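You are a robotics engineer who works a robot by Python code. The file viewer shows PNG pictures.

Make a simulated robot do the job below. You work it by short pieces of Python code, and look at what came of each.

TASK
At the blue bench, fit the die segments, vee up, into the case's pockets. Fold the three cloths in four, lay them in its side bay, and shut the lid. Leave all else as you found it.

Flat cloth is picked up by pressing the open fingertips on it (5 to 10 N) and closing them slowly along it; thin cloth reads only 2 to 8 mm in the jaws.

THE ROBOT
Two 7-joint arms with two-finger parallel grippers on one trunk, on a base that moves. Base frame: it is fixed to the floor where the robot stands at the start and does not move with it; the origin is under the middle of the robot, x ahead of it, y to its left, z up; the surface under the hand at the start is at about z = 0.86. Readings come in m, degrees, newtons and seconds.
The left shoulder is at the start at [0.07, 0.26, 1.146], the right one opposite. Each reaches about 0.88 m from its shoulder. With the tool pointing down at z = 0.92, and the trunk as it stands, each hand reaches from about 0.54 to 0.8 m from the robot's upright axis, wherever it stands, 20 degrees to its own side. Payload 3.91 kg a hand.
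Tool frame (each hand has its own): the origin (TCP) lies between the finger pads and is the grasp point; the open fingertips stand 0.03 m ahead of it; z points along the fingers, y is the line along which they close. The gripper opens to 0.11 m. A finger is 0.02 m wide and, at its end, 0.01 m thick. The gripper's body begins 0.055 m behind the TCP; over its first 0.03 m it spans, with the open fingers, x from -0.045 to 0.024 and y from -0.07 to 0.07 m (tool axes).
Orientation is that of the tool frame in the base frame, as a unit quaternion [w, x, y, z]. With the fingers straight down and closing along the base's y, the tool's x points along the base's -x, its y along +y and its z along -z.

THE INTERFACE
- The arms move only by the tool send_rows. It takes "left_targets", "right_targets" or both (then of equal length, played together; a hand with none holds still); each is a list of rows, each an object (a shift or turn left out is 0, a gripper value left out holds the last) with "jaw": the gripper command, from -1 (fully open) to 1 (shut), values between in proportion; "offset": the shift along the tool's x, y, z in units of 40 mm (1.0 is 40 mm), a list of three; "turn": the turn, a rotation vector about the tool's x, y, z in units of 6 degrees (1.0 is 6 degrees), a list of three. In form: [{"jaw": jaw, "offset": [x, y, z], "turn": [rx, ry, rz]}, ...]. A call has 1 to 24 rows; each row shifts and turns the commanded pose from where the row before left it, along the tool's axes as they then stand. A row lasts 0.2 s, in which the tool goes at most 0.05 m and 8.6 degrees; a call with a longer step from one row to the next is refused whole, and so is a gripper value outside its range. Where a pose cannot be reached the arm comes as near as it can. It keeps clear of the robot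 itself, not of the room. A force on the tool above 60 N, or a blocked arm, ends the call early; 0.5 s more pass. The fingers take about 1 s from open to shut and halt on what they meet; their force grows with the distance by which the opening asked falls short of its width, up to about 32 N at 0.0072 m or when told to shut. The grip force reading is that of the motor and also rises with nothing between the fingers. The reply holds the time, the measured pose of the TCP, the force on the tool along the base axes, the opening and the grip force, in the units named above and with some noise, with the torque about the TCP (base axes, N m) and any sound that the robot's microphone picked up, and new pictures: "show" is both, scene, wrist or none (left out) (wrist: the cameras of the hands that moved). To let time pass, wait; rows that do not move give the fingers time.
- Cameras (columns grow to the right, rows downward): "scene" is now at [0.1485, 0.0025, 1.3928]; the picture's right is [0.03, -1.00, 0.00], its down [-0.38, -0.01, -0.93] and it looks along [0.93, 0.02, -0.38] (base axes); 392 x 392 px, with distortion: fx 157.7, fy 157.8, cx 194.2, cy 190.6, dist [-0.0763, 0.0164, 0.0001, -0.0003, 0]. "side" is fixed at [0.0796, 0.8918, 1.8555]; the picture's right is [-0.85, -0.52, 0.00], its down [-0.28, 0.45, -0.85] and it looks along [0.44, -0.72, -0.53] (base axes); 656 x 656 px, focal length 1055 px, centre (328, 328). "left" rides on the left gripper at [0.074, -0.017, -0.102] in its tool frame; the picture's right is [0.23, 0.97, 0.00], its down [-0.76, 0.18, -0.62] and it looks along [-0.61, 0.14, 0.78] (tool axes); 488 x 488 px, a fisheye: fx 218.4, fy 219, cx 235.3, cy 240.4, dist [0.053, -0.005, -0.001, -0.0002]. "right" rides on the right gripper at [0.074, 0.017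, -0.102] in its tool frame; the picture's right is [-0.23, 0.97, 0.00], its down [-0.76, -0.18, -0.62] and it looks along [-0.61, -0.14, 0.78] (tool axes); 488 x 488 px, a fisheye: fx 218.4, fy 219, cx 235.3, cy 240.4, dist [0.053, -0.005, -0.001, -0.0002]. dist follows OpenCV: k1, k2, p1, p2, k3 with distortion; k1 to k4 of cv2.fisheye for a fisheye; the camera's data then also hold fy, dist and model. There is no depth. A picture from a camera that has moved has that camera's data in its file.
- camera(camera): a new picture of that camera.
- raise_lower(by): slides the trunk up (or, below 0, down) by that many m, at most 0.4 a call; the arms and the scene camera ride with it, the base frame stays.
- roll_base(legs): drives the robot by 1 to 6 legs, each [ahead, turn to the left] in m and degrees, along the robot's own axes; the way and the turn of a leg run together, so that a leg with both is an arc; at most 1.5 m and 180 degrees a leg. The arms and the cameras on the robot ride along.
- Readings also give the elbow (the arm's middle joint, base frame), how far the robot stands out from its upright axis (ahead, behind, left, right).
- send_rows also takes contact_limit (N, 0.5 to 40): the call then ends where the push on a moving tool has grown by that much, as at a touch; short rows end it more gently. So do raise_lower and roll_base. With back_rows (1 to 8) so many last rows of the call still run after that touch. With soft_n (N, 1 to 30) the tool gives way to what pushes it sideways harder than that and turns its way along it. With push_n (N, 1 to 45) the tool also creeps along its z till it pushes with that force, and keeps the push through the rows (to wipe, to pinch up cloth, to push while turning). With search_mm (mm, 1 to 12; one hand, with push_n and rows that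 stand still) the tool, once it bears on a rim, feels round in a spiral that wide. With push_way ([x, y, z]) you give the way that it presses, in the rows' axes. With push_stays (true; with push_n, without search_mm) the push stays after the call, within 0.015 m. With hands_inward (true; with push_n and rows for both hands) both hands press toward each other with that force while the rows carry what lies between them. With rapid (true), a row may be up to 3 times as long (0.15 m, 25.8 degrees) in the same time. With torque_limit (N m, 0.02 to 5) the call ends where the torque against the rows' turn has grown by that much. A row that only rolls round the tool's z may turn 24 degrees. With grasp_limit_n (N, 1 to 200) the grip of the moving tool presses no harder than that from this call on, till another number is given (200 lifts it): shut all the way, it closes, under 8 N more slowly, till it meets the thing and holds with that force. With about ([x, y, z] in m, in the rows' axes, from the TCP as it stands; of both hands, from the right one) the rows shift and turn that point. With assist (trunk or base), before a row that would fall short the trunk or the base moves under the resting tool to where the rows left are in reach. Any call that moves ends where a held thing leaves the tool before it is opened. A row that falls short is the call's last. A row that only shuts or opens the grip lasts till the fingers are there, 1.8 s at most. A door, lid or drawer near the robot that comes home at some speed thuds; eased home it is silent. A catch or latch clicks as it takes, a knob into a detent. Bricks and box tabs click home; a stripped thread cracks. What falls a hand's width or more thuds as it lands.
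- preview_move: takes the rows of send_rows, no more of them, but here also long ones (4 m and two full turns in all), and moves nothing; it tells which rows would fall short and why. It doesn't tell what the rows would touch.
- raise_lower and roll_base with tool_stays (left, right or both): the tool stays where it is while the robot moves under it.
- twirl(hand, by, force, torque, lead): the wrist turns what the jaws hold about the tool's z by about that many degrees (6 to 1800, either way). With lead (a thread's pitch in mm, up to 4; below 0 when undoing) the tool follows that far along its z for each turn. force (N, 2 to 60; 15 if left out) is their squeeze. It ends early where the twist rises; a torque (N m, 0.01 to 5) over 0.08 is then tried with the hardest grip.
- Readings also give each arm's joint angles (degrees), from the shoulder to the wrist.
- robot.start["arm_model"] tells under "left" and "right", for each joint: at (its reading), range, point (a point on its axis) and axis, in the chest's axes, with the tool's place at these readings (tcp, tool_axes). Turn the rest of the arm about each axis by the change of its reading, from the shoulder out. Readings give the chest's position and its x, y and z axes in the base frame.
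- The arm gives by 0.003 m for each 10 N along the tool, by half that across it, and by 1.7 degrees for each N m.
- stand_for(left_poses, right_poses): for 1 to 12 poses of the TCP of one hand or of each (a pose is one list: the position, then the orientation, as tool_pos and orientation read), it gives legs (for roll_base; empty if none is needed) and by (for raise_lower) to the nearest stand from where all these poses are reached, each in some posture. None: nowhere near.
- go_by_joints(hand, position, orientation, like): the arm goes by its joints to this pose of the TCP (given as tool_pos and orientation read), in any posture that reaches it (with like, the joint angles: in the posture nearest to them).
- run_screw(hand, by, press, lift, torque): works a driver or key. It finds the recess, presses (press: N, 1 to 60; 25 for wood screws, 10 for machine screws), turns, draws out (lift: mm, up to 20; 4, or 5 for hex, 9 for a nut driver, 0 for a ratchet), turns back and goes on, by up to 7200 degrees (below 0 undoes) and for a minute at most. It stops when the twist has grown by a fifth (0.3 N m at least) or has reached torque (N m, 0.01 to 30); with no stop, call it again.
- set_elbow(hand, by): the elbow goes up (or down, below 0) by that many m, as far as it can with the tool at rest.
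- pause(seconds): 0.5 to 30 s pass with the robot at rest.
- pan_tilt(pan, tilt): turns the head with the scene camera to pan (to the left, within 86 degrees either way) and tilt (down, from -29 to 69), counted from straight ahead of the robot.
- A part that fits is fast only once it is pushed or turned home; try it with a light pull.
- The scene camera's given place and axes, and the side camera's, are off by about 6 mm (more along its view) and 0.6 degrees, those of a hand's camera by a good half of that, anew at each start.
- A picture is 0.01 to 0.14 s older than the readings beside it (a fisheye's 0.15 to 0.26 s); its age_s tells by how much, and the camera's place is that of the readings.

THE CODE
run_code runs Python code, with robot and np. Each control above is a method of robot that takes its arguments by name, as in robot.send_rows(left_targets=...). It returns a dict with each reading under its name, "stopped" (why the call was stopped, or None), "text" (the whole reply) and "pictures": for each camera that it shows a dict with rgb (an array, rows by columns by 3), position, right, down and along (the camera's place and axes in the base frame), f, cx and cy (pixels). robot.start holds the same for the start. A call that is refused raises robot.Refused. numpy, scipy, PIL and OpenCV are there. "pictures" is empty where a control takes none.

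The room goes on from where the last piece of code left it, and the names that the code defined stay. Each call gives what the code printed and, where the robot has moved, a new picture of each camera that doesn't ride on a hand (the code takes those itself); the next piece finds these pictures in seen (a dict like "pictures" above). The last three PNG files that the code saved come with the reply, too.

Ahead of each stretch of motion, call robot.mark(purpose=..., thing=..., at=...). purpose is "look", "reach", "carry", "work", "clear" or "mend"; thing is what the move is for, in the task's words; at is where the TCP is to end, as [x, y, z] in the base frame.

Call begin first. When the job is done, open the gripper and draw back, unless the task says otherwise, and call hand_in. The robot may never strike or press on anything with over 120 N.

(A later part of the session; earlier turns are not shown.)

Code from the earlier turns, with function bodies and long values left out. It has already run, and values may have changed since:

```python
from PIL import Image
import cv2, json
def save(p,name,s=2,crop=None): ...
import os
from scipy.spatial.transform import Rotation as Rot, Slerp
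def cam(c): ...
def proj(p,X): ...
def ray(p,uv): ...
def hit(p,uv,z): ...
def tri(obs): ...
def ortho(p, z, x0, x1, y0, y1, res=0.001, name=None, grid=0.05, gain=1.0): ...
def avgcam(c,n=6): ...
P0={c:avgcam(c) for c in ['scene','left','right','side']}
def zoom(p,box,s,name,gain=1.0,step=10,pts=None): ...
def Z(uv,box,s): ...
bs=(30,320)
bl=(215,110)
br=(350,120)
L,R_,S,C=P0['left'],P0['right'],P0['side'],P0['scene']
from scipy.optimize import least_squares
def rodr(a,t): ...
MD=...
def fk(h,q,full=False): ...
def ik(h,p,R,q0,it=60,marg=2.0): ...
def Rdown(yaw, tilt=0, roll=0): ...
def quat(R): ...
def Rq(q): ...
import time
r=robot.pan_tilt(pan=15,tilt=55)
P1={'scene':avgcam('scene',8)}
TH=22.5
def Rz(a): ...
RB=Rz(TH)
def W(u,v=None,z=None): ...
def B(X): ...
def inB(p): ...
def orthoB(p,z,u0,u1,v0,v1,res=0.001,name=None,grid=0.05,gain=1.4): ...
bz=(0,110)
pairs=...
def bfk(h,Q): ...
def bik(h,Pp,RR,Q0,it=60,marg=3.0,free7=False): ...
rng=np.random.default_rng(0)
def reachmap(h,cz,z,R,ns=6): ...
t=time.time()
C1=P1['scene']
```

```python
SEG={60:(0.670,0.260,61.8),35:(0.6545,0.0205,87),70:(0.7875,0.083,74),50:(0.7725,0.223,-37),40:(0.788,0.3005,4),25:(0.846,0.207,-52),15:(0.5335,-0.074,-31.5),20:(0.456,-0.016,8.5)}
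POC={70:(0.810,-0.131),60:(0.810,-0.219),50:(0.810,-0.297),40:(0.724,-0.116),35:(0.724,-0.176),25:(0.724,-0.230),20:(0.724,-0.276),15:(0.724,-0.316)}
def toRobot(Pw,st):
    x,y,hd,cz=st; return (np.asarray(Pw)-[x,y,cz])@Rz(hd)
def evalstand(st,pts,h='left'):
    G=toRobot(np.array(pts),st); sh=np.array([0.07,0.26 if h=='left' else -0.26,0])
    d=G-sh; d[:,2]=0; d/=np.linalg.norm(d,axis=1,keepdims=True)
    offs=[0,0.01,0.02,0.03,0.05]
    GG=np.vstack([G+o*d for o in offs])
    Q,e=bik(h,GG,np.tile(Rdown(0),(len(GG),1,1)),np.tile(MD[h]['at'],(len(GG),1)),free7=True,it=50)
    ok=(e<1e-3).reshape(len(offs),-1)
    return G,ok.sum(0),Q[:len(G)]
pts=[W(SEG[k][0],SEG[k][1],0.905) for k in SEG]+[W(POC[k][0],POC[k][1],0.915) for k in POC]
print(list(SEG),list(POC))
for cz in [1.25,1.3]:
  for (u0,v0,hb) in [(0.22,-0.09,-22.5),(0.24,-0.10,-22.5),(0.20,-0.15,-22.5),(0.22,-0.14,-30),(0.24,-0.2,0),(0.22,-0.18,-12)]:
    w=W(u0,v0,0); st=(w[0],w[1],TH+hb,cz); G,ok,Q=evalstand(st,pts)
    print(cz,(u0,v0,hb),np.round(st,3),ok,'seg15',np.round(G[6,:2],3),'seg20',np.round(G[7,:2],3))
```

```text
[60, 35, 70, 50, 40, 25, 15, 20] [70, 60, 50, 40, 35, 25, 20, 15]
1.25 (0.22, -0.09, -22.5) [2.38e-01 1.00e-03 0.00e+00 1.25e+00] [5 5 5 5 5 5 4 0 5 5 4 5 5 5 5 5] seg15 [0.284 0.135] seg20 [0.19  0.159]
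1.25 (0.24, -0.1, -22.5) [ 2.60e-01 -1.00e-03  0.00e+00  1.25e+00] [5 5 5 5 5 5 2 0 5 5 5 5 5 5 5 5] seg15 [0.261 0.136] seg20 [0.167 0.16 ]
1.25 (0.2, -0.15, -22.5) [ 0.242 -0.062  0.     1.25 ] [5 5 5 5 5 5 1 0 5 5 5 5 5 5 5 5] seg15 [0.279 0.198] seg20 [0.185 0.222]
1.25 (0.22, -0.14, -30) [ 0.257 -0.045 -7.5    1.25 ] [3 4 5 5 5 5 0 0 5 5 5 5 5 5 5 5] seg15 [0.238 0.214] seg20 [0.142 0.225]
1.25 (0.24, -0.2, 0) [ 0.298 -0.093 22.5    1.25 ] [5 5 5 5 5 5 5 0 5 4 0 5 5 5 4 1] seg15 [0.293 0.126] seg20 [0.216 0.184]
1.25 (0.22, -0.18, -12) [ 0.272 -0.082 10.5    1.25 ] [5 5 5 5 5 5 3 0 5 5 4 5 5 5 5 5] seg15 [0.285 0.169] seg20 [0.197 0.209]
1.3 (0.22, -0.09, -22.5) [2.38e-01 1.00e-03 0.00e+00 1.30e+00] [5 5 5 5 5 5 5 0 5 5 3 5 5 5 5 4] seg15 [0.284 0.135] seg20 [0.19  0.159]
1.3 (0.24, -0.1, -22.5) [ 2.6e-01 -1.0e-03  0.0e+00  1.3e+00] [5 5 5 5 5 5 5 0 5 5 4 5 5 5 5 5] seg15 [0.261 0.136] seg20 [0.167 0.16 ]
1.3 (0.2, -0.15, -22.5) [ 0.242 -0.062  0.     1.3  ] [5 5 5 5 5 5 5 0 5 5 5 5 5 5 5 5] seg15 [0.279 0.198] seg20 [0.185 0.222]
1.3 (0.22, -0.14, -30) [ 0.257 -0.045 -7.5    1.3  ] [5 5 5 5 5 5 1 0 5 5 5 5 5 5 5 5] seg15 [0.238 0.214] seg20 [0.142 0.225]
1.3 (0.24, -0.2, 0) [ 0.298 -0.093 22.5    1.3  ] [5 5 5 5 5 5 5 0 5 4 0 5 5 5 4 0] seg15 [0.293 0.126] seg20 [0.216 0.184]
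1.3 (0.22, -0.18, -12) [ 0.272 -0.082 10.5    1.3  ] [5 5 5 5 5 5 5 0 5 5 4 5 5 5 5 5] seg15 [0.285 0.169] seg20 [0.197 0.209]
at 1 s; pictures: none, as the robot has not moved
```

```python
ST={'r':r}
def upd(r):
    ST['r']=r; return r
def pose(h,r=None):
    r=r or ST['r']; return np.array(r[h+'_tool_pos'],float),Rq(r[h+'_orientation'])
def RB_(yaw,tilt=0,roll=0): return Rdown(TH+yaw,tilt,roll)
def jaw(w): return float(np.clip(1-2*w/0.11,-1,1))
def ypr(R):
    M=RB.T@R@np.diag([-1.,1,-1]); a=Rot.from_matrix(M).as_euler('ZYX',degrees=True); return np.round([a[0],-a[1],a[2]],2)
def rep(r=None,hands=('left','right')):
    r=r or ST['r']
    print('t',r['clock'],'stopped:',r['stopped'],'| base',r['robot x, y, heading'],'chest z',r['chest position'][2])
    for h in hands:
        p,R=pose(h,r); print(' ',h,'uvz',np.round(B(p),4).tolist(),'ypr',ypr(R).tolist(),'F',np.round(B(r[h+'_contact_force']),1).tolist(),'T',np.round(B(r[h+'_ft_torque']),2).tolist(),'w',r[h+'_gripper_width'],'grip',r[h+'_finger_force'],'q',np.round(r[h+'_joint angles']).astype(int).tolist())
    known=('clock','left_','right_','trunk travel','robot x','stands out','chest','head pan')
    ex=[l for l in r['text'].split('\n') if not l.startswith(known)]
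    if ex: print('  >>',' | '.join(ex))
def plan(wps,v=0.04,om=8.0,blend=1.5,start=None):
    # wps: {hand:[(uvz, R or None, width or None[, v]),...]} in bench axes; all lists equally long
    hs=list(wps); n=len(wps[hs[0]]); K={}
    for h in hs:
        p,R=(start[h] if start else pose(h)); ks=[(p,R,None)]
        for w in wps[h]:
            ks.append((W(w[0]) if w[0] is not None else ks[-1][0], w[1] if w[1] is not None else ks[-1][1], w[2] if len(w)>2 else None))
        K[h]=ks
    T=[0]
    for i in range(n):
        d=1e-3
        for h in hs:
            vv=wps[h][i][3] if len(wps[h][i])>3 else v
            d=max(d,np.linalg.norm(K[h][i+1][0]-K[h][i][0])/vv,np.degrees(Rot.from_matrix(K[h][i][1].T@K[h][i+1][1]).magnitude())/om)
        T.append(T[-1]+d)
    T=np.array(T); N=max(1,int(np.ceil(T[-1]+blend-1e-6))); T=T*(N-blend)/T[-1] if N>blend else T*N/T[-1]
    bl=blend if N>blend else 0
    out={}
    for h in hs:
        Ps=np.array([k[0] for k in K[h]]); sl=Slerp(T,Rot.from_matrix(np.array([k[1] for k in K[h]])))
        seq=[(Ps[0],K[h][0][1],None)]
        for j in range(1,N+1):
            ts=np.clip(j-np.linspace(0,bl,9),0,T[-1])
            p=np.array([np.interp(ts,T,Ps[:,a]) for a in range(3)]).mean(1); R=sl(ts).mean().as_matrix()
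            i=min(n,max(1,int(np.searchsorted(T,j-1-bl/2+1e-6,side='right')))); 
            w=None
            for ii in range(1,i+1):
                if K[h][ii][2] is not None: w=K[h][ii][2]
            seq.append((p,R,w))
        out[h]=seq
    return out
def torows(seq):
    rows=[]
    for a,b in zip(seq[:-1],seq[1:]):
        d={'offset':(a[1].T@(b[0]-a[0])/0.04).round(5).tolist(),'turn':(np.degrees(Rot.from_matrix(a[1].T@b[1]).as_rotvec())/6).round(5).tolist()}
        if b[2] is not None: d['jaw']=jaw(b[2])
        rows.append(d)
    return rows
def go(left=None,right=None,v=0.04,om=8.0,blend=1.5,preview=False,quiet=False,tail=0,**kw):
    wps={h:w for h,w in (('left',left),('right',right)) if w}
    seqs=plan(wps,v,om,blend); rows={h:torows(s)+[{} for i in range(tail)] for h,s in seqs.items()}; N=len(next(iter(rows.values())))
    if preview:
        k=int(np.ceil(N/24)); a={h+'_targets':torows(s[:1]+s[1:][::-1][::k][::-1]) for h,s in seqs.items()}
        r=robot.preview_move(**a); print(N,'rows;',r['text']); return r
    nc=int(np.ceil(N/24)); m=int(np.ceil(N/nc))
    for i in range(0,N,m):
        r=upd(robot.send_rows(**{h+'_targets':x[i:i+m] for h,x in rows.items()},**kw))
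        if r['stopped']: break
    if not quiet: rep(r,list(wps))
    return r
def mark(purpose,thing,uvz): robot.mark(purpose=purpose,thing=thing,at=[round(float(a),4) for a in W(uvz)])
def base_state(r=None):
    r=r or ST['r']; c=r['chest position']; ax=r['chest axes']; return (c[0],c[1],np.degrees(np.arctan2(ax[0][1],ax[0][0])),c[2])
def track(h,poses,st=None,q0=None):
    st=st or base_state(); q=np.array(q0 if q0 is not None else ST['r'][h+'_joint angles'],float); out=[]
    for p,R in poses:
        Q,e=bik(h,toRobot(p,st)[None],(Rz(st[2]).T@R)[None],q[None],free7=True,it=40); q=Q[0]; out.append((q.copy(),e[0]))
    return out
st0=(0,0,0,1.3); st1=(0.24,0,0,1.3)
print(track('left',[(W(0.456,-0.016,0.905),RB_(8.5))],st0)[0])
for k in SEG: 
    q,e=track('left',[(W(*SEG[k][:2],0.905),RB_(SEG[k][2] if SEG[k][2]<20 else SEG[k][2]-180))],st1)[0]; q2,e2=track('left',[(W(*POC[k],0.915),RB_(-90))],st1)[0]
    print(k,q.round(),round(e,4),q2.round(),round(e2,4))
```

```text
(array([  92.04198869,   18.78448114, -123.64112123,  113.29125551,
        -58.5291215 ,  -10.6038267 ,  211.92741823]), np.float64(3.3506277538215776e-16))
60 [ 108.   84. -144.  124.  -58.  -18.   29.] 0.0 [  97.    1. -137.   72.  -46.   19.   99.] 0.0
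35 [  95.   35. -135.  130.  -53.  -21.  105.] 0.0 [  98.    8. -131.   98.  -49.    3.  110.] 0.0
70 [ 103.   43. -144.  108.  -44.   -3.   65.] 0.0 [  99.   14. -137.   87.  -45.   11.   97.] 0.0
50 [ 106.   67. -144.  108.  -51.   -5.  112.] 0.0 [  93.  -12. -141.   52.  -46.   31.   99.] 0.0
40 [ 108.   75. -143.   99.  -53.   -1.  138.] 0.0 [  99.   16. -133.  106.  -49.   -2.  108.] 0.0
25 [ 103.   57. -144.   93.  -47.    5.   95.] 0.0 [  97.    0. -131.   88.  -49.    9.  111.] 0.0
15 [  97.   -3. -141.  137.  -45.  -29.  205.] 0.0 [  95.  -13. -134.   69.  -48.   20.  110.] 0.0
20 [  87.  -12. -144.  141.  -51.  -37.  260.] 0.0382 [  96.   -7. -132.   79.  -49.   14.  111.] 0.0
at 1 s; pictures: none, as the robot has not moved
```

```python
VIEWS=[]
def snap(c='left',n=6,tag=''):
    p=avgcam(c,n); r=upd(robot.camera(camera=c)) if False else ST['r']
    p['tool']=pose(c) if c in('left','right') else None; p['tag']=tag; p['cam']=c; p['w']=r.get(c+'_gripper_width'); VIEWS.append(p); return p
P0['left'].update(tool=pose('left',robot.start),tag='start',cam='left',w=0.11); VIEWS.append(P0['left'])
P0['right'].update(tool=pose('right',robot.start),tag='start',cam='right',w=0.11); VIEWS.append(P0['right'])
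mark('reach','die segment 20',(0.456,-0.016,0.905))
r=upd(robot.raise_lower(by=0.154,tool_stays='left')); rep()
go(left=[((0.52,-0.005,1.08),RB_(-100),0.044),((0.456,-0.016,0.975),RB_(-171.5),0.044)],preview=True)
print(robot.camera(camera='left').keys())
```

```text
t 4.2 stopped: None | base [-0.0006, -0.0005, 0.3] chest z 1.2997
  left uvz [0.6323, 0.0181, 1.2009] ypr [-22.5, -0.0, 0.0] F [0.2, 0.0, 0.0] T [0.0, 0.03, 0.0] w 0.11 grip 0.1 q [128, 23, -129, 88, -69, 35, 149]
  right uvz [0.2738, -0.2729, 1.3554] ypr [-22.61, 0.11, 0.11] F [-0.1, -0.1, 0.2] T [0.01, -0.02, 0.0] w 0.11 grip 0.0 q [143, 25, -90, 119, -84, 52, -172]
21 rows; every row is in reach
dict_keys(['stopped', 'text', 'taken', 'pictures'])
at 4 s; pictures: scene, side
```

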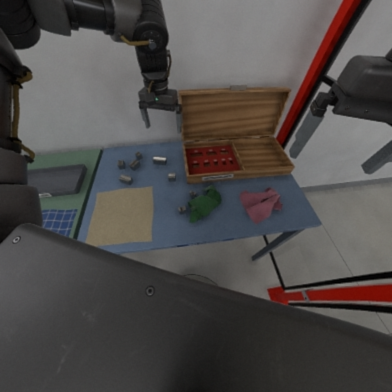

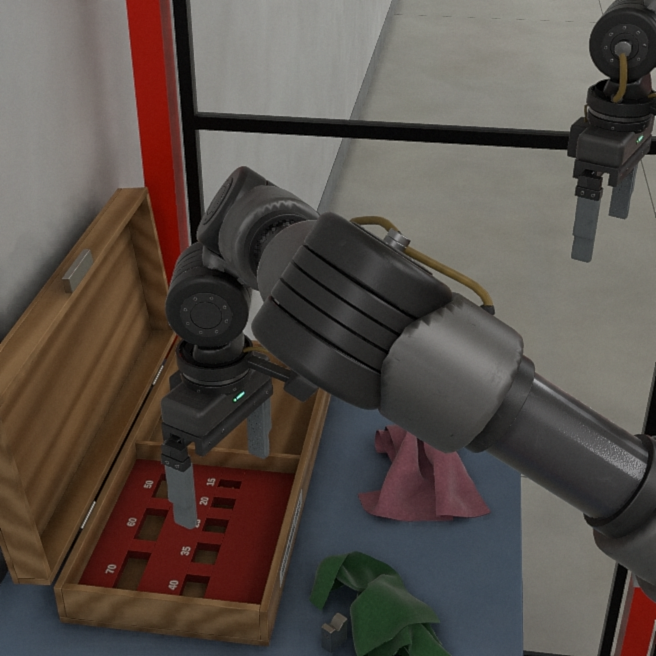

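```python
go(left=[((0.53,-0.002,1.06),RB_(-105),0.044)])
V1=snap('left',6,'mid20')
go(left=[((0.456,-0.016,0.96),RB_(-171.5),0.044)])
V2=snap('left',6,'hov20')
zoom(V1,(0,0,488,330),3,'z1',1.5,20); zoom(V2,(0,0,488,330),3,'z2',1.5,20)
```

```text
t 7.0 stopped: None | base [-0.0006, -0.0005, 0.3] chest z 1.3009
  left uvz [0.5306, -0.0019, 1.0609] ypr [-104.96, 0.01, 0.16] F [0.0, -0.4, 0.3] T [0.07, 0.0, 0.01] w 0.0444 grip 0.1 q [116, 24, -127, 113, -58, 12, 92]
  >> left joints allow a turn about the tool's z of: [260.0, -80.0]
t 9.5 stopped: None | base [-0.0006, -0.0005, 0.3] chest z 1.2992
  left uvz [0.4556, -0.0159, 0.9598] ypr [-171.54, -0.06, -0.22] F [0.4, 0.1, -0.5] T [-0.01, 0.05, 0.0] w 0.0444 grip 0.1 q [102, 18, -125, 119, -57, -5, 37]
  >> left joints allow a turn about the tool's z of: [210.0, -130.0]
at 9 s; pictures: scene, side, z1.png, z2.png
```

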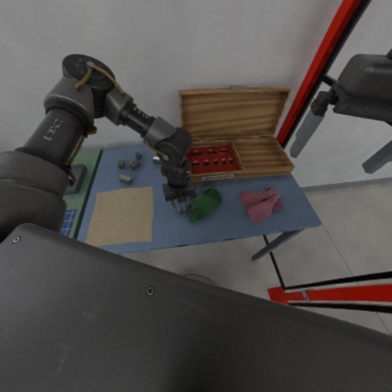

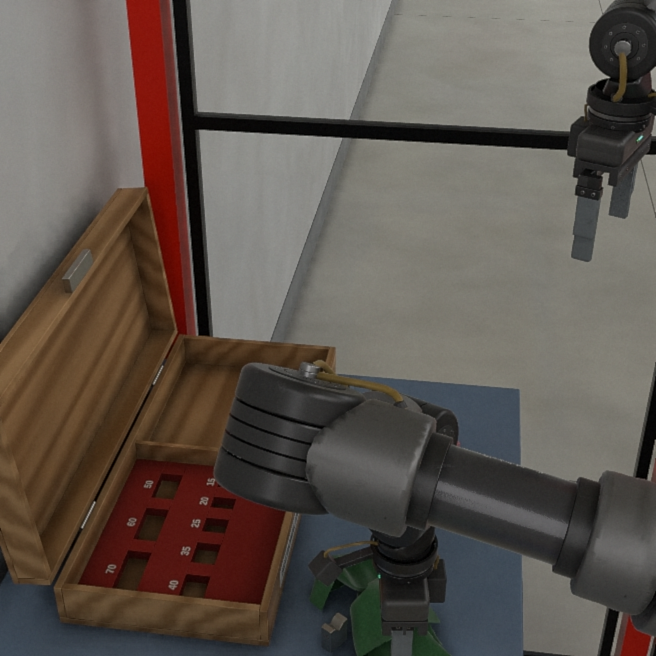

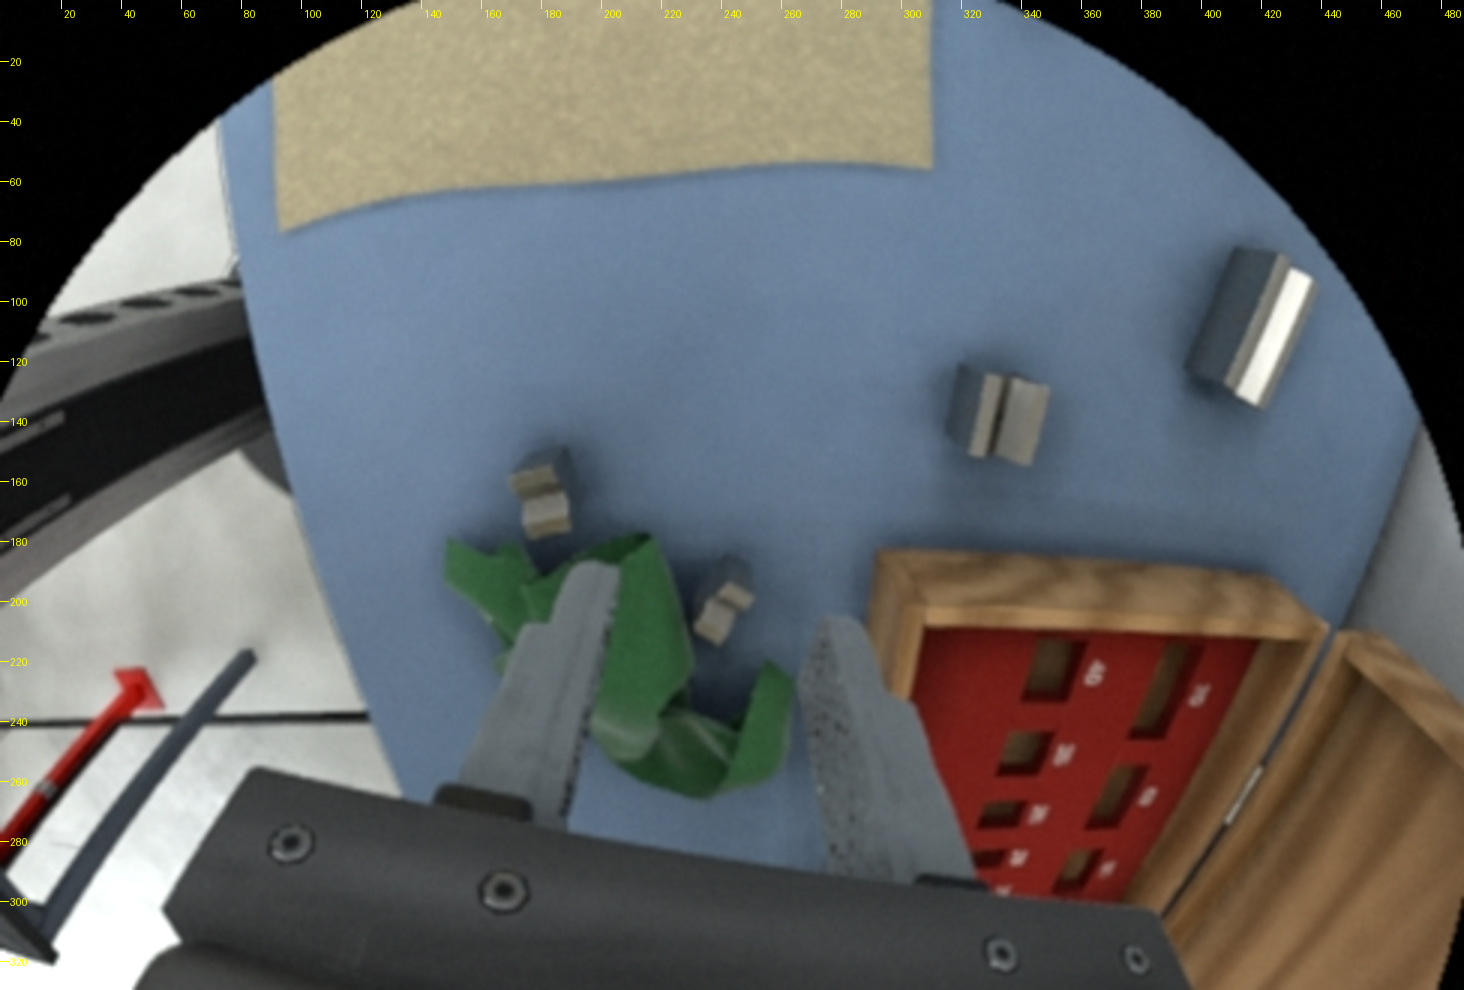

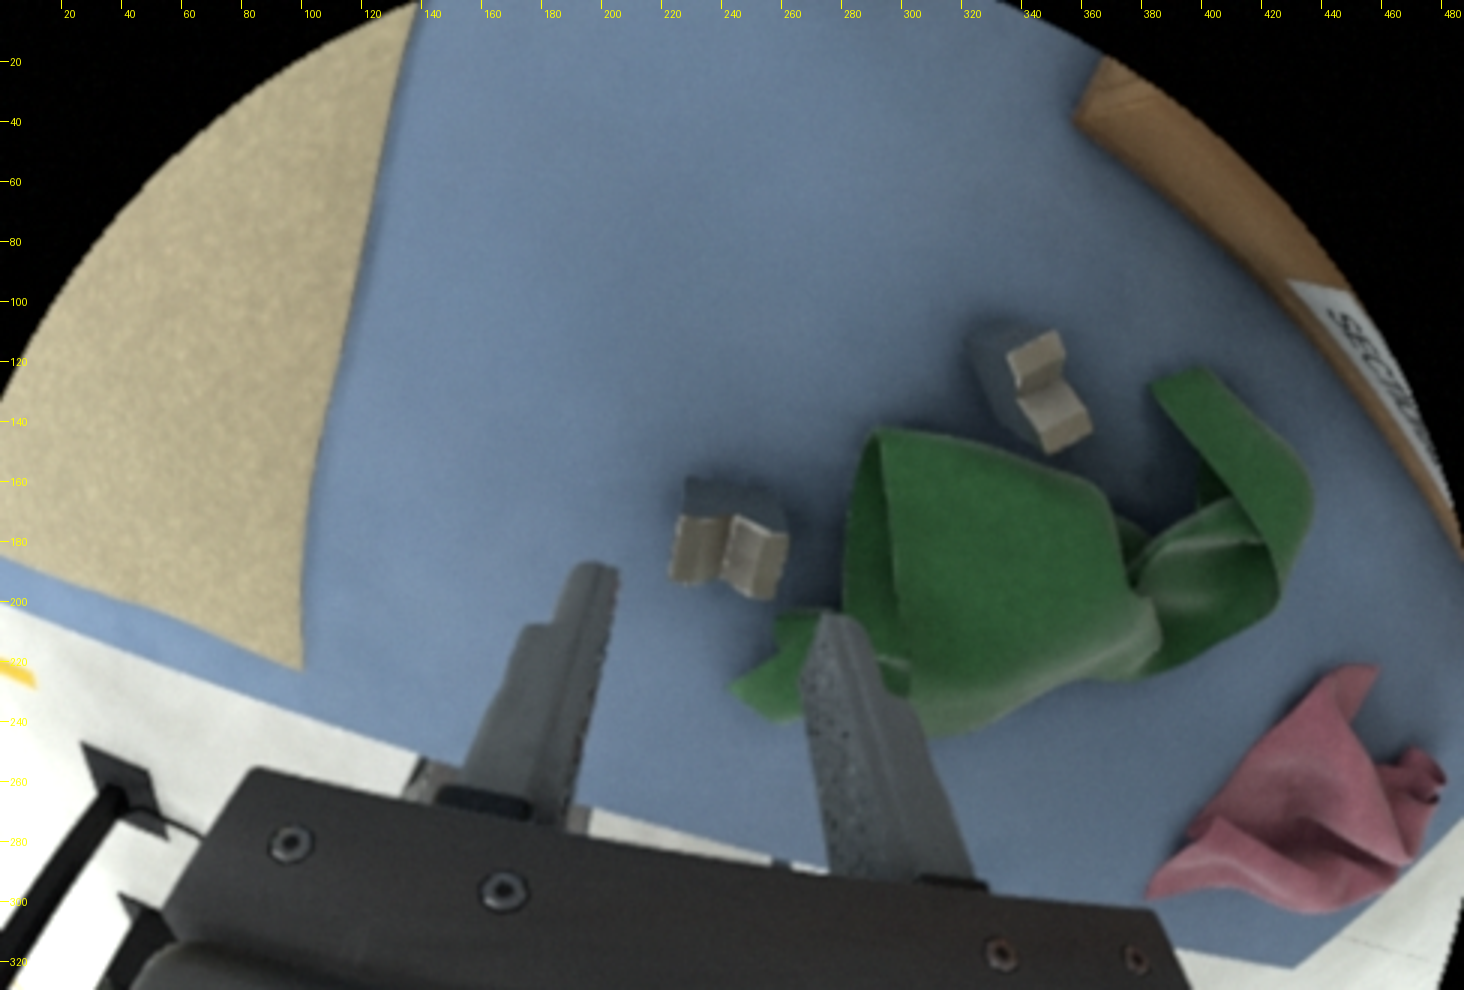

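```python
from scipy.ndimage import map_coordinates, gaussian_filter
PAR={}; PRI={}
def addp(k,v,s): PAR[k]=float(v); PRI[k]=(float(v),float(s))
for c in ['left','right']:
    for a in 'xyz': addp(c+'_t'+a,0,0.0035); addp(c+'_r'+a,0,np.radians(0.35))
addp('zb',0.857,0.005); addp('H',0.037,0.005); addp('Wd',0.030,0.001); addp('va',0.009,0.002); addp('vd',0.009,0.002)
for k,s in SEG.items(): addp('s%d_u'%k,s[0],0.01); addp('s%d_v'%k,s[1],0.01); addp('s%d_a'%k,s[2],8)
addp('cu',0.724,0.01); addp('cv',-0.095,0.01); addp('ca',0.2,1.5); addp('zi',0.877,0.008); addp('row',0.086,0.004); addp('clr',0.0015,0.002); addp('gap',0.022,0.002); addp('rowv',0.0,0.002)
def corr(p,par=None,vi=None):
    par=par or PAR; c=p.get('cam'); q=inB(p)
    if c in('left','right'):
        M=np.array([q['right'],q['down'],q['along']]).T
        dt=np.array([par[c+'_t'+a] for a in 'xyz']); dr=np.array([par[c+'_r'+a] for a in 'xyz'])
        if vi is not None and 'v%d_tx'%vi in par:
            dt=dt+[par['v%d_t%s'%(vi,a)] for a in 'xyz']; dr=dr+[par['v%d_r%s'%(vi,a)] for a in 'xyz']
        q['position']=q['position']+M@dt; M=M@Rot.from_rotvec(dr).as_matrix(); q['right'],q['down'],q['along']=M.T
    return q
def seg_local(k,par):
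    l=k/2000; w=par['Wd']/2; H=par['H']; a=par['va']; d=par['vd']; E=[]
    for s in (1,-1):
        E.append(((-l,s*w,H),(l,s*w,H),[(0,0,1),(0,s,0)])); E.append(((-l,s*a,H),(l,s*a,H),[(0,0,1)]))
        E.append(((-l,s*w,0),(l,s*w,0),[(0,s,0)])); E.append(((s*l,-w,0),(s*l,w,0),[(s,0,0)]))
        for t in (1,-1):
            E.append(((t*l,s*a,H),(t*l,s*w,H),[(0,0,1)])); E.append(((t*l,0,H-d),(t*l,s*a,H),[(0,-s,1)],'vee'))
            E.append(((t*l,s*w,0),(t*l,s*w,H),[(t,0,0),(0,s,0)]))
    return E
def seg_edges(k,par,T=None):
    if T is None: R=Rz(par['s%d_a'%k]); o=np.array([par['s%d_u'%k],par['s%d_v'%k],par['zb']])
    else: o,R=T
    return [(R@e[0]+o,R@e[1]+o,[R@n for n in e[2]]) for e in seg_local(k,par)]
ROWS=[[40,35,25,20,15],[70,60,50]]
def pocket(k,par=None):
    par=par or PAR; ri=0 if k in ROWS[0] else 1; v=par['rowv']*ri
    for j in ROWS[ri]:
        if j==k: break
        v-=j/1000+par['gap']
    v-=k/2000
    return Rz(par['ca'])@np.array([par['row']*ri,v,0])+[par['cu'],par['cv'],par['zi']]
def poc_edges(k,par):
    o=pocket(k,par); R=Rz(par['ca']); a=0.015+par['clr']/2; b=k/2000+par['clr']/2
    c=[o+R@np.array(x) for x in [(a,b,0),(a,-b,0),(-a,-b,0),(-a,b,0)]]
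    return [(c[i],c[(i+1)%4],[np.array([0,0,1.])]) for i in range(4)]
def obj_edges(o,par):
    if o[0]=='s': return seg_edges(o[1],par)
    if o[0]=='p': return poc_edges(o[1],par)
    if o[0]=='h': return held_edges(o,par)
def visible(e,cp): 
    d=cp-(e[0]+e[1])/2; d/=np.linalg.norm(d); return any(d@n/np.linalg.norm(n)>0.08 for n in e[2])
def overlay(p,objs,box,s,name,gain=1.5,vi=None,extra=[]):
    q=corr(p,vi=vi); lines=[]
    for o in objs:
        for e in obj_edges(o,PAR):
            if visible(e,q['position']): lines.append(proj(q,np.linspace(e[0],e[1],6)))
    zoom(p,box,s,name,gain,20,lines+[proj(q,x) for x in extra])
def T2B(p,X): 
    tp,tR=p['tool']; return B(np.asarray(X,float)@tR.T+tp)
# first a point-based adjustment
z3=lambda a:Z(a,(0,0),3); b8=(90,0)
iL,iR,i1,i2=0,1,2,3
OBS={'yA':[(iL,Z((520,52),bl,7)),(iR,Z((740,480),br,9)),(i1,z3((933,169)))],'yB':[(i1,z3((279,234))),(i2,z3((304,671)))],
'cb':[(i1,z3((876,548))),(i2,z3((1072,120))),(iR,Z((275,730),br,9))],
'20a':[(i2,z3((678,516))),(i1,z3((556,461))),(iL,Z((953,318),b8,8))],'20b':[(i2,z3((788,535))),(i1,z3((571,529))),(iL,Z((817,378),b8,8))],
'20c':[(i2,z3((773,601))),(i1,z3((527,541))),(iL,Z((780,287),b8,8))],'20d':[(i2,z3((668,582))),(i1,z3((510,475))),(iL,Z((920,240),b8,8))],
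'15a':[(i2,z3((1057,329))),(i1,z3((754,597))),(iL,Z((727,770),b8,8))],'15b':[(i2,z3((1094,430))),(i1,z3((721,647))),(iL,Z((602,727),b8,8))],'15c':[(i2,z3((1051,455))),(i1,z3((693,633))),(iL,Z((625,658),b8,8))],
'p40a':[(iL,Z((1040,482),bz,6)),(i1,z3((1068,702)))],'p40b':[(iL,Z((1017,406),bz,6)),(i1,z3((1021,700)))],'p70a':[(iL,Z((1032,688),bz,6)),(i1,z3((1163,740)))],'p70b':[(iL,Z((1015,623),bz,6)),(i1,z3((1127,739)))],
'gA':[(iL,Z((797,545),b8,8)),(i1,z3((652,533))),(i2,z3((876,428)))],'pinkA':[(iL,Z((428,133),bz,6)),(i2,z3((1378,665)))]}
keys=[c+'_'+t+a for c in ['left','right'] for t in 'tr' for a in 'xyz']
def res(x):
    par=dict(PAR); par.update(zip(keys,x)); cs=[corr(v,par) for v in VIEWS]; out=[]
    for k,ob in OBS.items():
        X,_=tri([(cs[i],uv) for i,uv in ob]); out+=[(proj(cs[i],X)-uv)/0.6 for i,uv in ob]
    return np.r_[np.concatenate(out),[(par[k]-PRI[k][0])/PRI[k][1] for k in keys]]
sol=least_squares(res,[PAR[k] for k in keys],x_scale=0.003,loss='soft_l1'); PAR.update(zip(keys,sol.x))
print({k:round(PAR[k]*(1000 if '_t' in k else 57.3),2) for k in keys})
cs=[corr(v) for v in VIEWS]
for k,ob in OBS.items():
    X,e=tri([(cs[i],uv) for i,uv in ob]); print(k,X.round(4),[a.tolist() for a in e])
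```

```text
{'left_tx': np.float64(-2.67), 'left_ty': np.float64(0.73), 'left_tz': np.float64(2.71), 'left_rx': np.float64(0.13), 'left_ry': np.float64(0.3), 'left_rz': np.float64(-0.5), 'right_tx': np.float64(1.61), 'right_ty': np.float64(1.78), 'right_tz': np.float64(-0.01), 'right_rx': np.float64(-0.11), 'right_ry': np.float64(0.08), 'right_rz': np.float64(0.33)}
yA [0.6214 0.1193 0.8675] [[0.1, 0.1], [-0.0, 0.2], [-0.5, -0.1]]
yB [0.3383 0.1168 0.8609] [[0.1, -0.1], [0.0, 0.1]]
cb [ 0.6117 -0.057   0.8672] [[0.8, 0.8], [-0.5, 0.2], [0.1, -0.4]]
20a [ 0.4646 -0.0022  0.8963] [[0.3, -1.7], [-1.3, 0.9], [0.4, 0.1]]
20b [ 0.4698 -0.0319  0.8963] [[0.7, -0.2], [0.5, -0.1], [0.1, -0.6]]
20c [ 0.4489 -0.0365  0.8955] [[-0.3, 0.4], [0.3, -0.2], [-0.2, 0.1]]
20d [ 0.4459 -0.006   0.8983] [[-0.3, -1.2], [-0.3, 0.7], [0.1, -0.2]]
15a [ 0.5498 -0.0685  0.8959] [[-1.1, 0.2], [0.9, 0.4], [-0.1, -0.3]]
15b [ 0.5337 -0.0931  0.8976] [[0.1, 0.1], [0.3, -0.2], [-0.1, -0.2]]
15c [ 0.521  -0.0834  0.901 ] [[-0.4, 0.5], [0.4, 0.0], [0.0, -0.0]]
p40a [ 0.728  -0.1324  0.893 ] [[0.1, 0.0], [-0.0, 0.0]]
p40b [ 0.7001 -0.1336  0.8888] [[-0.0, -0.0], [0.1, -0.0]]
p70a [ 0.8114 -0.163   0.8927] [[0.0, -0.0], [0.0, -0.0]]
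p70b [ 0.7809 -0.1598  0.8939] [[-0.2, -0.1], [0.2, -0.1]]
gA [ 0.5013 -0.0494  0.8628] [[-0.1, -0.0], [0.2, 0.2], [-0.7, -0.1]]
pinkA [ 0.5427 -0.341   0.8658] [[-0.3, -0.5], [0.4, -0.7]]
at 9 s; pictures: none, as the robot has not moved
```

```python
def gripmask(p,held=None):
    # pixels covered by fingers and body (generous)
    q=corr(p); m=np.zeros(p['rgb'].shape[:2],np.uint8)
    if p.get('tool') is None: return m
    w=p['w']/2
    boxes=[((-0.047,0.026),(-0.075,0.075),(-0.09,-0.053))]
    for s in (1,-1):
        boxes+=[((-0.012,0.012),(s*(w-0.002),s*(w+0.012)),(0.0,0.032)),((-0.012,0.012),(s*(w-0.002),s*(w+0.018)),(-0.06,0.004))]
    for bx in boxes:
        X=np.array([[x,y,z] for x in np.linspace(*bx[0],3) for y in np.linspace(*bx[1],5) for z in np.linspace(*bx[2],3)])
        uv=proj(q,T2B(p,X)); uv=uv[uv[:,0]>-1000]; cv2.fillConvexPoly(m,cv2.convexHull(uv.round().astype(np.int32)),1)
    return m
def boxhit(cp,X,o,R,hs):
    # does the sight line cp->X pass through the box (centre o, half sizes hs)
    a=R.T@(cp-o); d=R.T@(X-cp); t0=(-hs-a)/(d+1e-12); t1=(hs-a)/(d+1e-12)
    return np.minimum(t0,t1).max()<min(np.maximum(t0,t1).min(),0.995)
def measure(vi,objs,rad=2.5,step=4.0,thr=2.0):
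    p=VIEWS[vi]; q=corr(p,vi=vi); im=np.stack([gaussian_filter(p['rgb'][...,c].astype(float),0.6) for c in range(3)],-1); gm=gripmask(p); out=[]
    if 'mask' in p: gm=gm|p['mask']
    occ=[(np.array([PAR['s%d_u'%o[1]],PAR['s%d_v'%o[1]],PAR['zb']+PAR['H']/2]),Rz(PAR['s%d_a'%o[1]]),np.array([o[1]/2000+0.001,0.016,0.02]),o) for o in objs if o[0]=='s']
    occ+=p.get('occ',[])
    for o in objs:
        for ei,e in enumerate(obj_edges(o,PAR)):
            if not visible(e,q['position']): continue
            a,b=proj(q,np.array([e[0],e[1]])); ln=np.linalg.norm(b-a)
            if ln<4 or min(a.min(),b.min())<0: continue
            n=max(1,int((ln-2)/step))
            for t in (1/ln+(np.arange(n)+0.5)/n*(1-2/ln)):
                X=e[0]+(e[1]-e[0])*t; c=proj(q,X); d=proj(q,X+(e[1]-e[0])*0.01)-c; d/=np.linalg.norm(d); nr=np.array([-d[1],d[0]])
                if not(3<c[0]<484 and 3<c[1]<484) or gm[int(c[1]+.5),int(c[0]+.5)] or np.hypot(c[0]-244,c[1]-244)>248: continue
                if any(boxhit(q['position'],X,oo,RR,hs) for oo,RR,hs,ob in occ if ob!=o): continue
                ss=np.arange(-rad-0.5,rad+0.51,0.25); al=np.linspace(-1,1,5)*(ln-2)/n*0.4
                G=c+ss[:,None,None]*nr+al[None,:,None]*d
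                pr=np.stack([map_coordinates(im[...,ch],[G[...,1],G[...,0]],order=3,prefilter=False).mean(1) for ch in range(3)],-1)
                g=np.linalg.norm(pr[4:]-pr[:-4],axis=1); s2=ss[2:-2]
                pk=[i for i in range(1,len(g)-1) if g[i]>=g[i-1] and g[i]>g[i+1] and g[i]>thr]
                if not pk: continue
                i=max(pk,key=lambda i:g[i]*np.exp(-(s2[i]/rad)**2)); off=s2[i]+0.25*0.5*(g[i-1]-g[i+1])/(g[i-1]-2*g[i]+g[i+1])
                out.append((o,ei,t,c+off*nr,nr,min(1,g[i]/10)))
    return out
USE={}
def adjust(keys,views=None,rad=2.5,rounds=3,pts=None,extra=None,verbose=True):
    views=views if views is not None else list(USE)
    for rd in range(rounds):
        M={}
        for vi in views:
            ms=measure(vi,USE[vi],rad if rd==0 else min(rad,1.8 if rd==1 else 1.5)); M[vi]={}
            for o in USE[vi]:
                mm=[m for m in ms if m[0]==o]
                if mm: M[vi][o]=[np.array([m[j] for m in mm]) for j in range(1,6)]
        def res(x,split=False):
            par=dict(PAR); par.update(zip(keys,x)); out=[]; EE={}; lab=[]
            for vi in views:
                q=corr(VIEWS[vi],par,vi)
                for o,(ei,t,c,nr,w) in M[vi].items():
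                    if o not in EE: E=obj_edges(o,par); EE[o]=(np.array([e[0] for e in E]),np.array([e[1] for e in E]))
                    A,Bb=EE[o]; X=A[ei]+(Bb[ei]-A[ei])*t[:,None]
                    out.append(((proj(q,X)-c)*nr).sum(1)*w/0.5); lab.append((vi,o))
            if split: return lab,out
            if extra: out.append(extra(par))
            return np.r_[np.concatenate(out),[(par[k]-PRI[k][0])/PRI[k][1] for k in keys]]
        sol=least_squares(res,[PAR[k] for k in keys],x_scale=[PRI[k][1] for k in keys],loss='soft_l1',max_nfev=12); PAR.update(zip(keys,map(float,sol.x)))
    cov=np.linalg.inv(sol.jac.T@sol.jac); sd=dict(zip(keys,np.sqrt(np.diag(cov))))
    if verbose:
        lab,out=res(sol.x,True); print('rms px',' '.join('%d%s%s:%.2f(%d)'%(l[0],l[1][0],l[1][1],0.5*np.sqrt(np.mean(o**2)),len(o)) for l,o in zip(lab,out)))
        f=lambda k:(57.3 if '_r' in k else 1 if (k.endswith('_a') or k=='ca' or k[-3:] in('_ya','_pi','_ro')) else 1000)
        print(' '.join('%s=%.2f(%.2f)'%(k,PAR[k]*f(k),sd[k]*f(k)) for k in keys if not(k[0]=='v' and k[1].isdigit())))
def addview(vi,objs):
    USE[vi]=objs
    for a in 'xyz':
        if 'v%d_t%s'%(vi,a) not in PAR: addp('v%d_t%s'%(vi,a),0,0.0004); addp('v%d_r%s'%(vi,a),0,np.radians(0.08))
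def tile(names,out,ncol=2):
    ims=[Image.open(n+'.png') for n in names]; w=max(i.size[0] for i in ims); h=max(i.size[1] for i in ims); nr=int(np.ceil(len(ims)/ncol))
    I=Image.new('RGB',(w*ncol,h*nr))
    for k,i in enumerate(ims): I.paste(i,((k%ncol)*w,(k//ncol)*h))
    for n in names: os.remove(n+'.png')
    I.save(out+'.png')
PAR.update(zb=0.861,H=0.036,zi=0.885,s20_u=0.4573,s20_v=-0.019,s15_u=0.5355,s15_v=-0.076,cu=0.718,cv=-0.095)
allS=[('s',k) for k in SEG]; allP=[('p',k) for k in POC]
overlay(V2,[('s',20),('s',15)],(200,90,380,220),7,'z1')
overlay(V1,allS+allP,(160,70,450,305),5,'z2')
overlay(L,allS+allP,(90,20,390,240),5,'z3')
```

```text
at 9 s; pictures: z1.png, z2.png, z3.png
```

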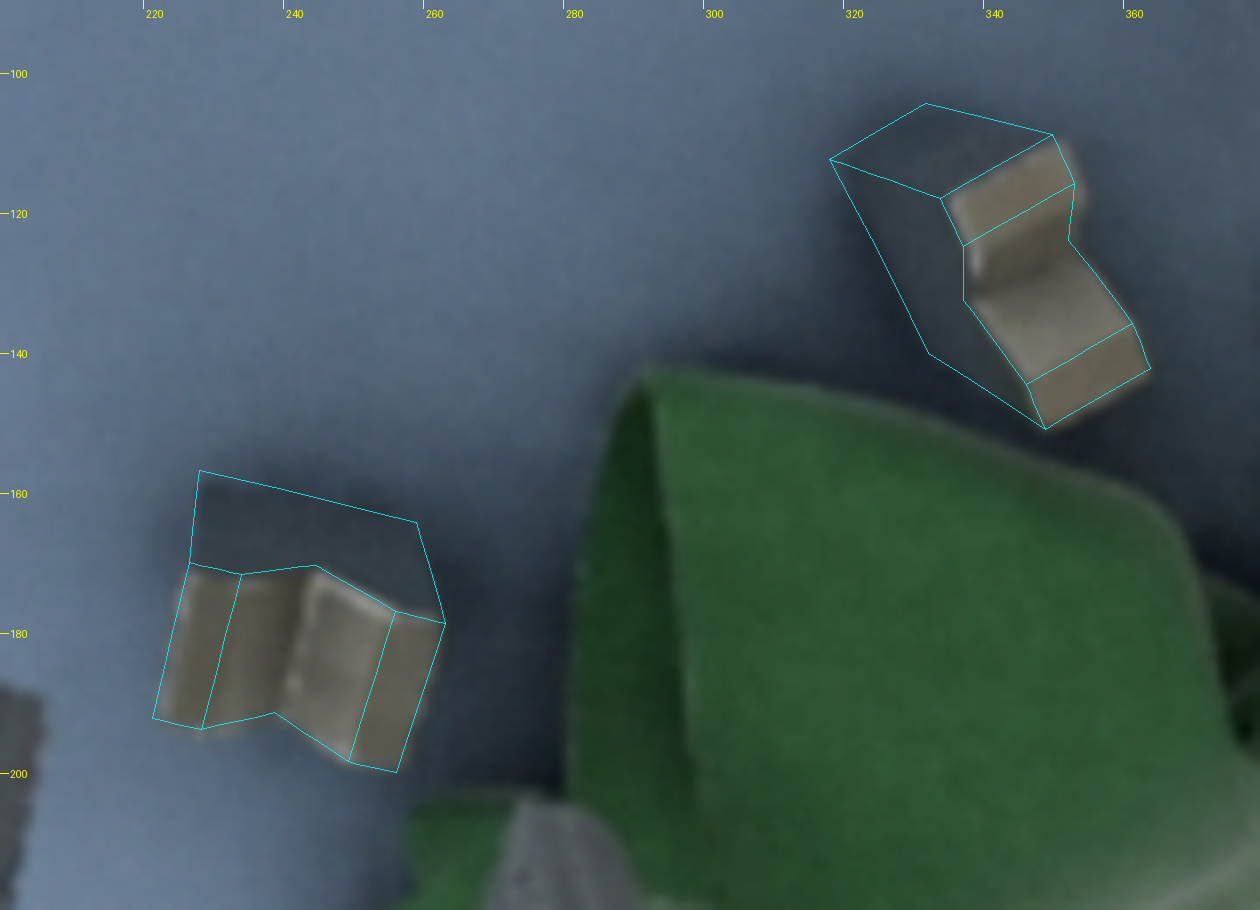

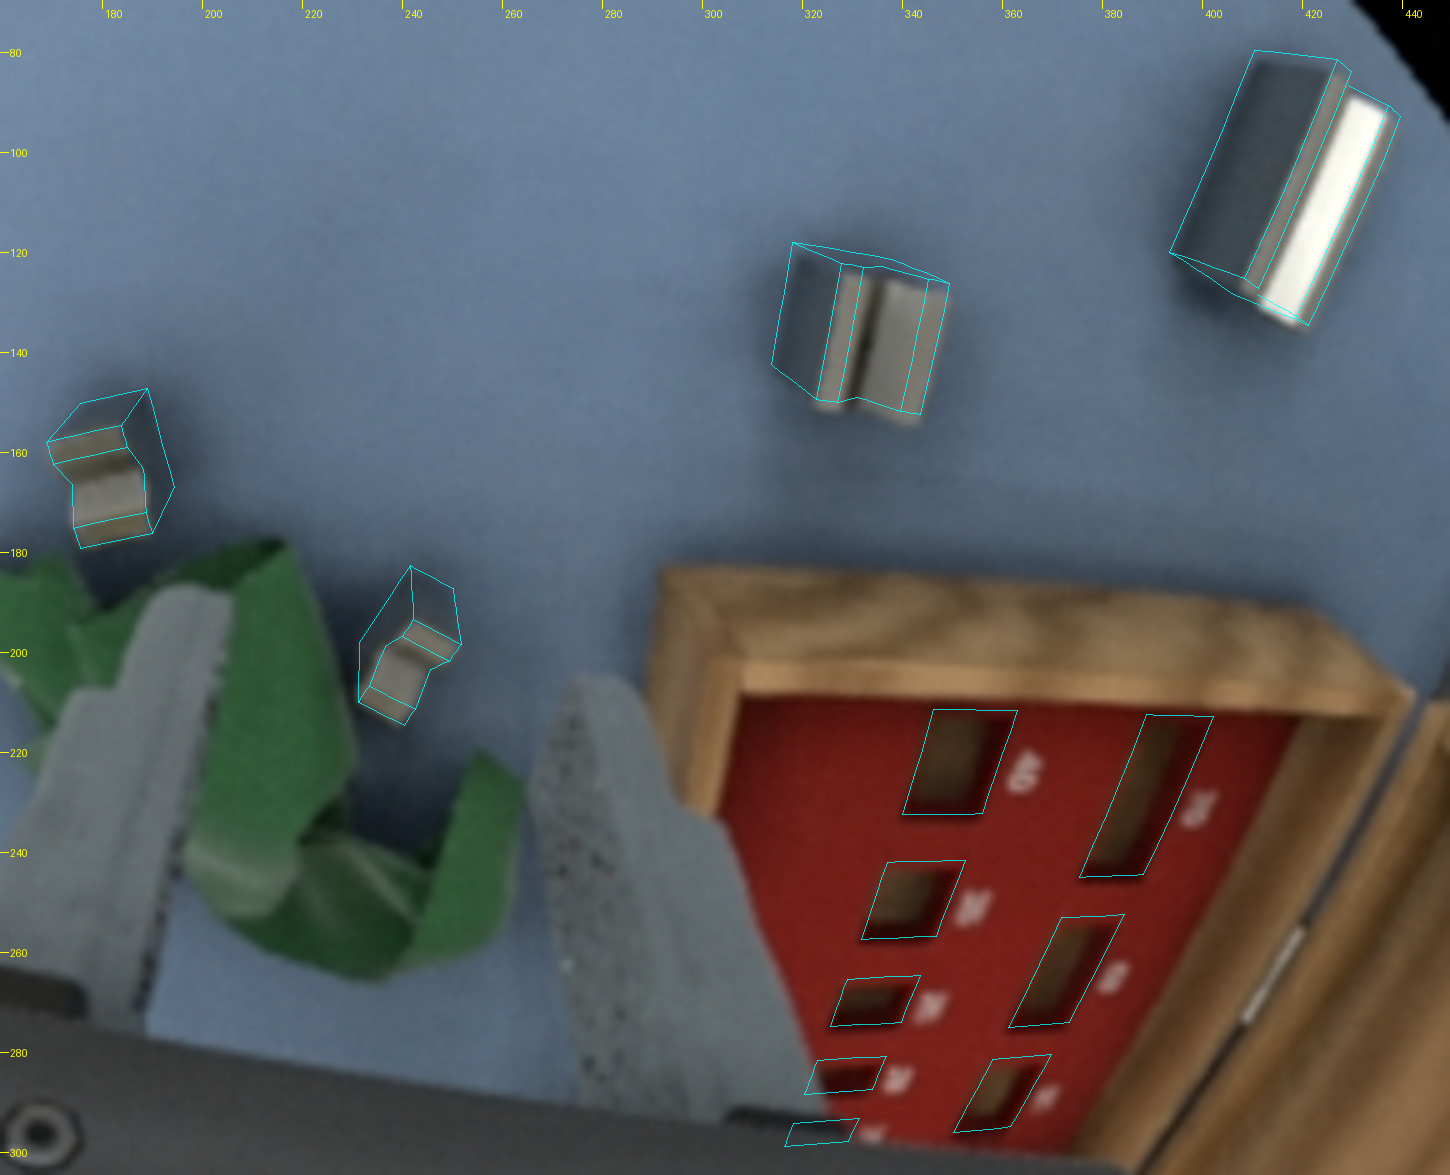

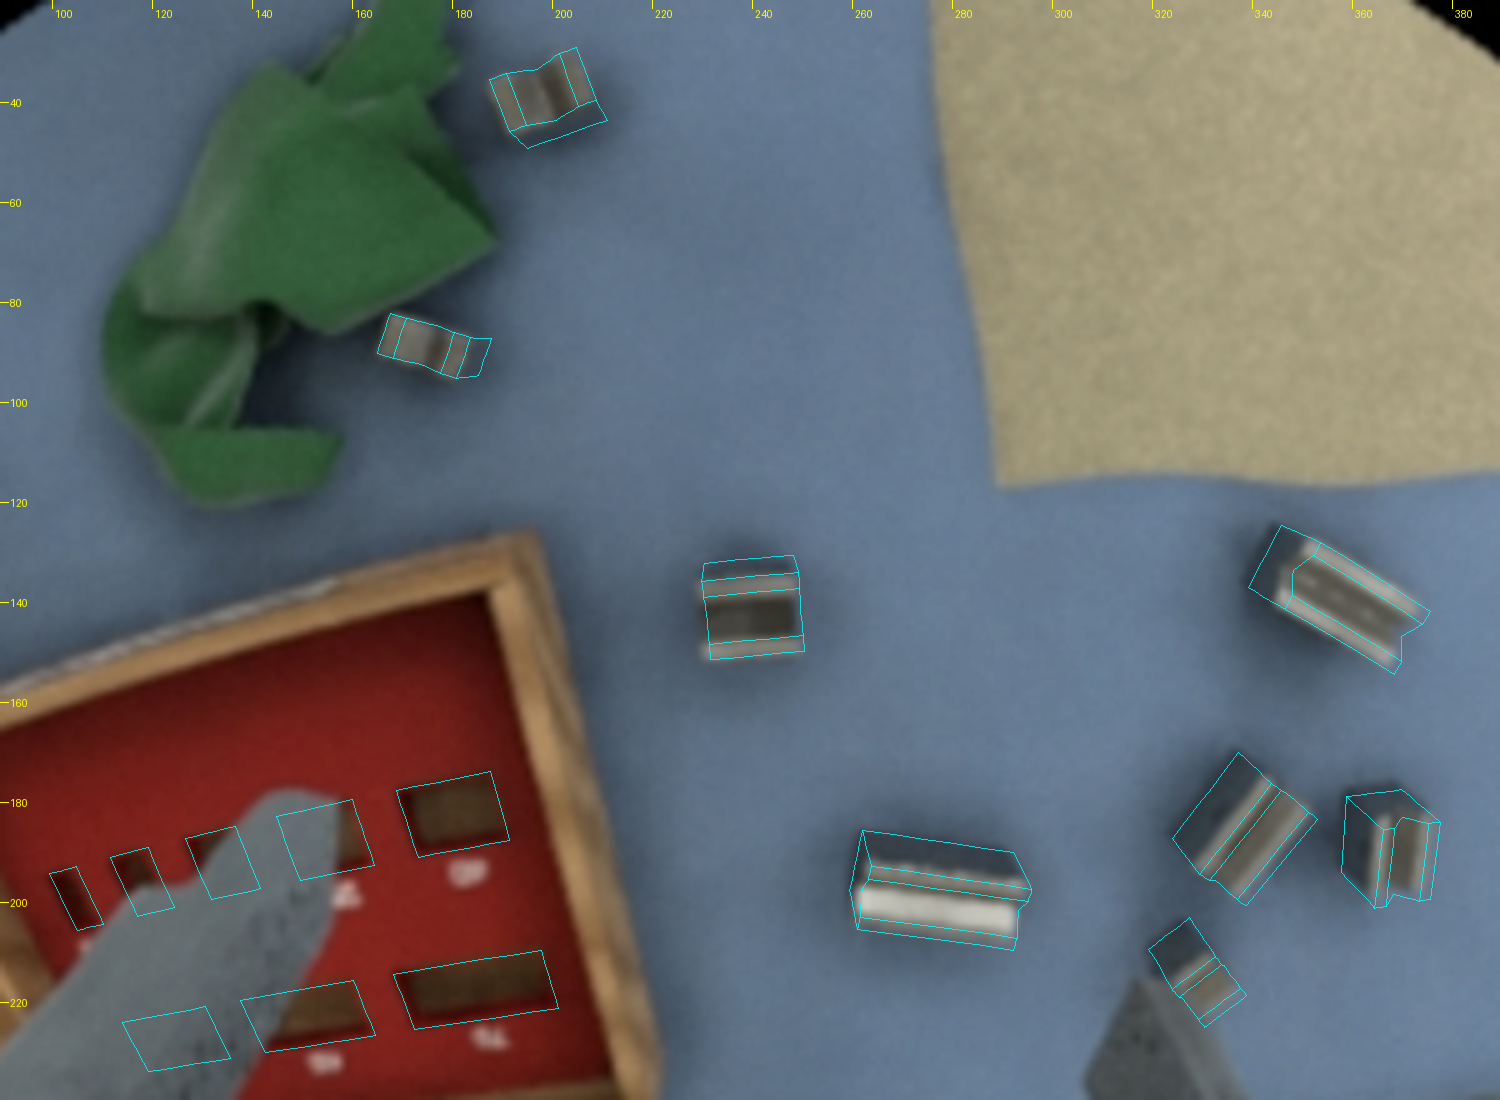

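```python
addview(0,allS+allP); addview(1,allS); addview(2,[('s',k) for k in (20,15,35,70)]+allP); addview(3,[('s',20),('s',15)])
t=time.time()
adjust(list(PAR),rounds=4)
print(time.time()-t)
overlay(V2,[('s',20),('s',15)],(200,90,380,220),7,'z1',vi=3)
overlay(V1,allS+allP,(160,70,450,305),5,'z2',vi=2)
fing=[np.array([(x,s*0.0222,z) for x,z in [(-0.01,-0.04),(-0.01,0.03),(0.01,0.03),(0.01,-0.04)]]) for s in (1,-1)]+[np.array([(0.01,s*0.0222,0.03),(0.01,s*0.0322,0.03),(0.01,s*0.0322,0.0)]) for s in (1,-1)]
overlay(V2,[],(150,170,330,300),7,'z3',gain=2,extra=[T2B(V2,f) for f in fing])
```

```text
rms px 0s60:0.20(31) 0s35:0.17(22) 0s70:0.42(34) 0s50:0.18(29) 0s40:0.17(22) 0s25:0.20(7) 0s15:0.29(12) 0s20:0.34(18) 0p70:0.11(14) 0p60:0.07(4) 0p40:0.17(11) 0p15:0.18(3) 1s60:0.36(15) 1s35:0.23(14) 1s70:0.57(11) 1s50:0.47(18) 1s40:0.63(9) 1s25:0.57(7) 1s15:0.32(12) 1s20:0.29(10) 2s20:0.23(28) 2s15:0.32(24) 2s35:0.28(40) 2s70:0.52(55) 2p70:0.13(17) 2p60:0.15(12) 2p50:0.13(2) 2p40:0.11(14) 2p35:0.11(11) 2p25:0.05(7) 3s20:0.39(34) 3s15:0.21(42)
left_tx=0.23(0.90) left_rx=-0.11(0.17) left_ty=-0.67(1.98) left_ry=-0.06(0.21) left_tz=3.08(2.37) left_rz=-0.93(0.28) right_tx=0.63(1.63) right_rx=-0.02(0.23) right_ty=0.92(2.61) right_ry=0.06(0.21) right_tz=1.39(2.74) right_rz=0.36(0.26) zb=861.95(3.12) H=34.96(0.36) Wd=30.22(0.20) va=7.89(0.10) vd=9.00(0.85) s60_u=666.91(1.30) s60_v=253.22(1.21) s60_a=63.14(0.74) s35_u=654.81(0.71) s35_v=17.89(0.84) s35_a=85.62(0.73) s70_u=784.40(1.06) s70_v=80.18(1.36) s70_a=74.76(0.55) s50_u=767.57(1.43) s50_v=218.12(1.50) s50_a=-36.53(1.19) s40_u=781.42(1.74) s40_v=293.66(1.70) s40_a=3.28(2.02) s25_u=841.51(1.69) s25_v=203.30(1.97) s25_a=-48.79(4.16) s15_u=535.87(0.77) s15_v=-76.50(0.77) s15_a=-33.11(0.75) s20_u=458.14(0.69) s20_v=-20.22(0.76) s20_a=10.20(0.81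) cu=718.98(1.51) cv=-97.88(1.72) ca=0.48(0.36) zi=882.35(3.76) row=85.96(0.58) clr=1.25(0.35) gap=23.12(0.46) rowv=-0.47(0.65)
5.330986738204956
at 9 s; pictures: z1.png, z2.png, z3.png
```

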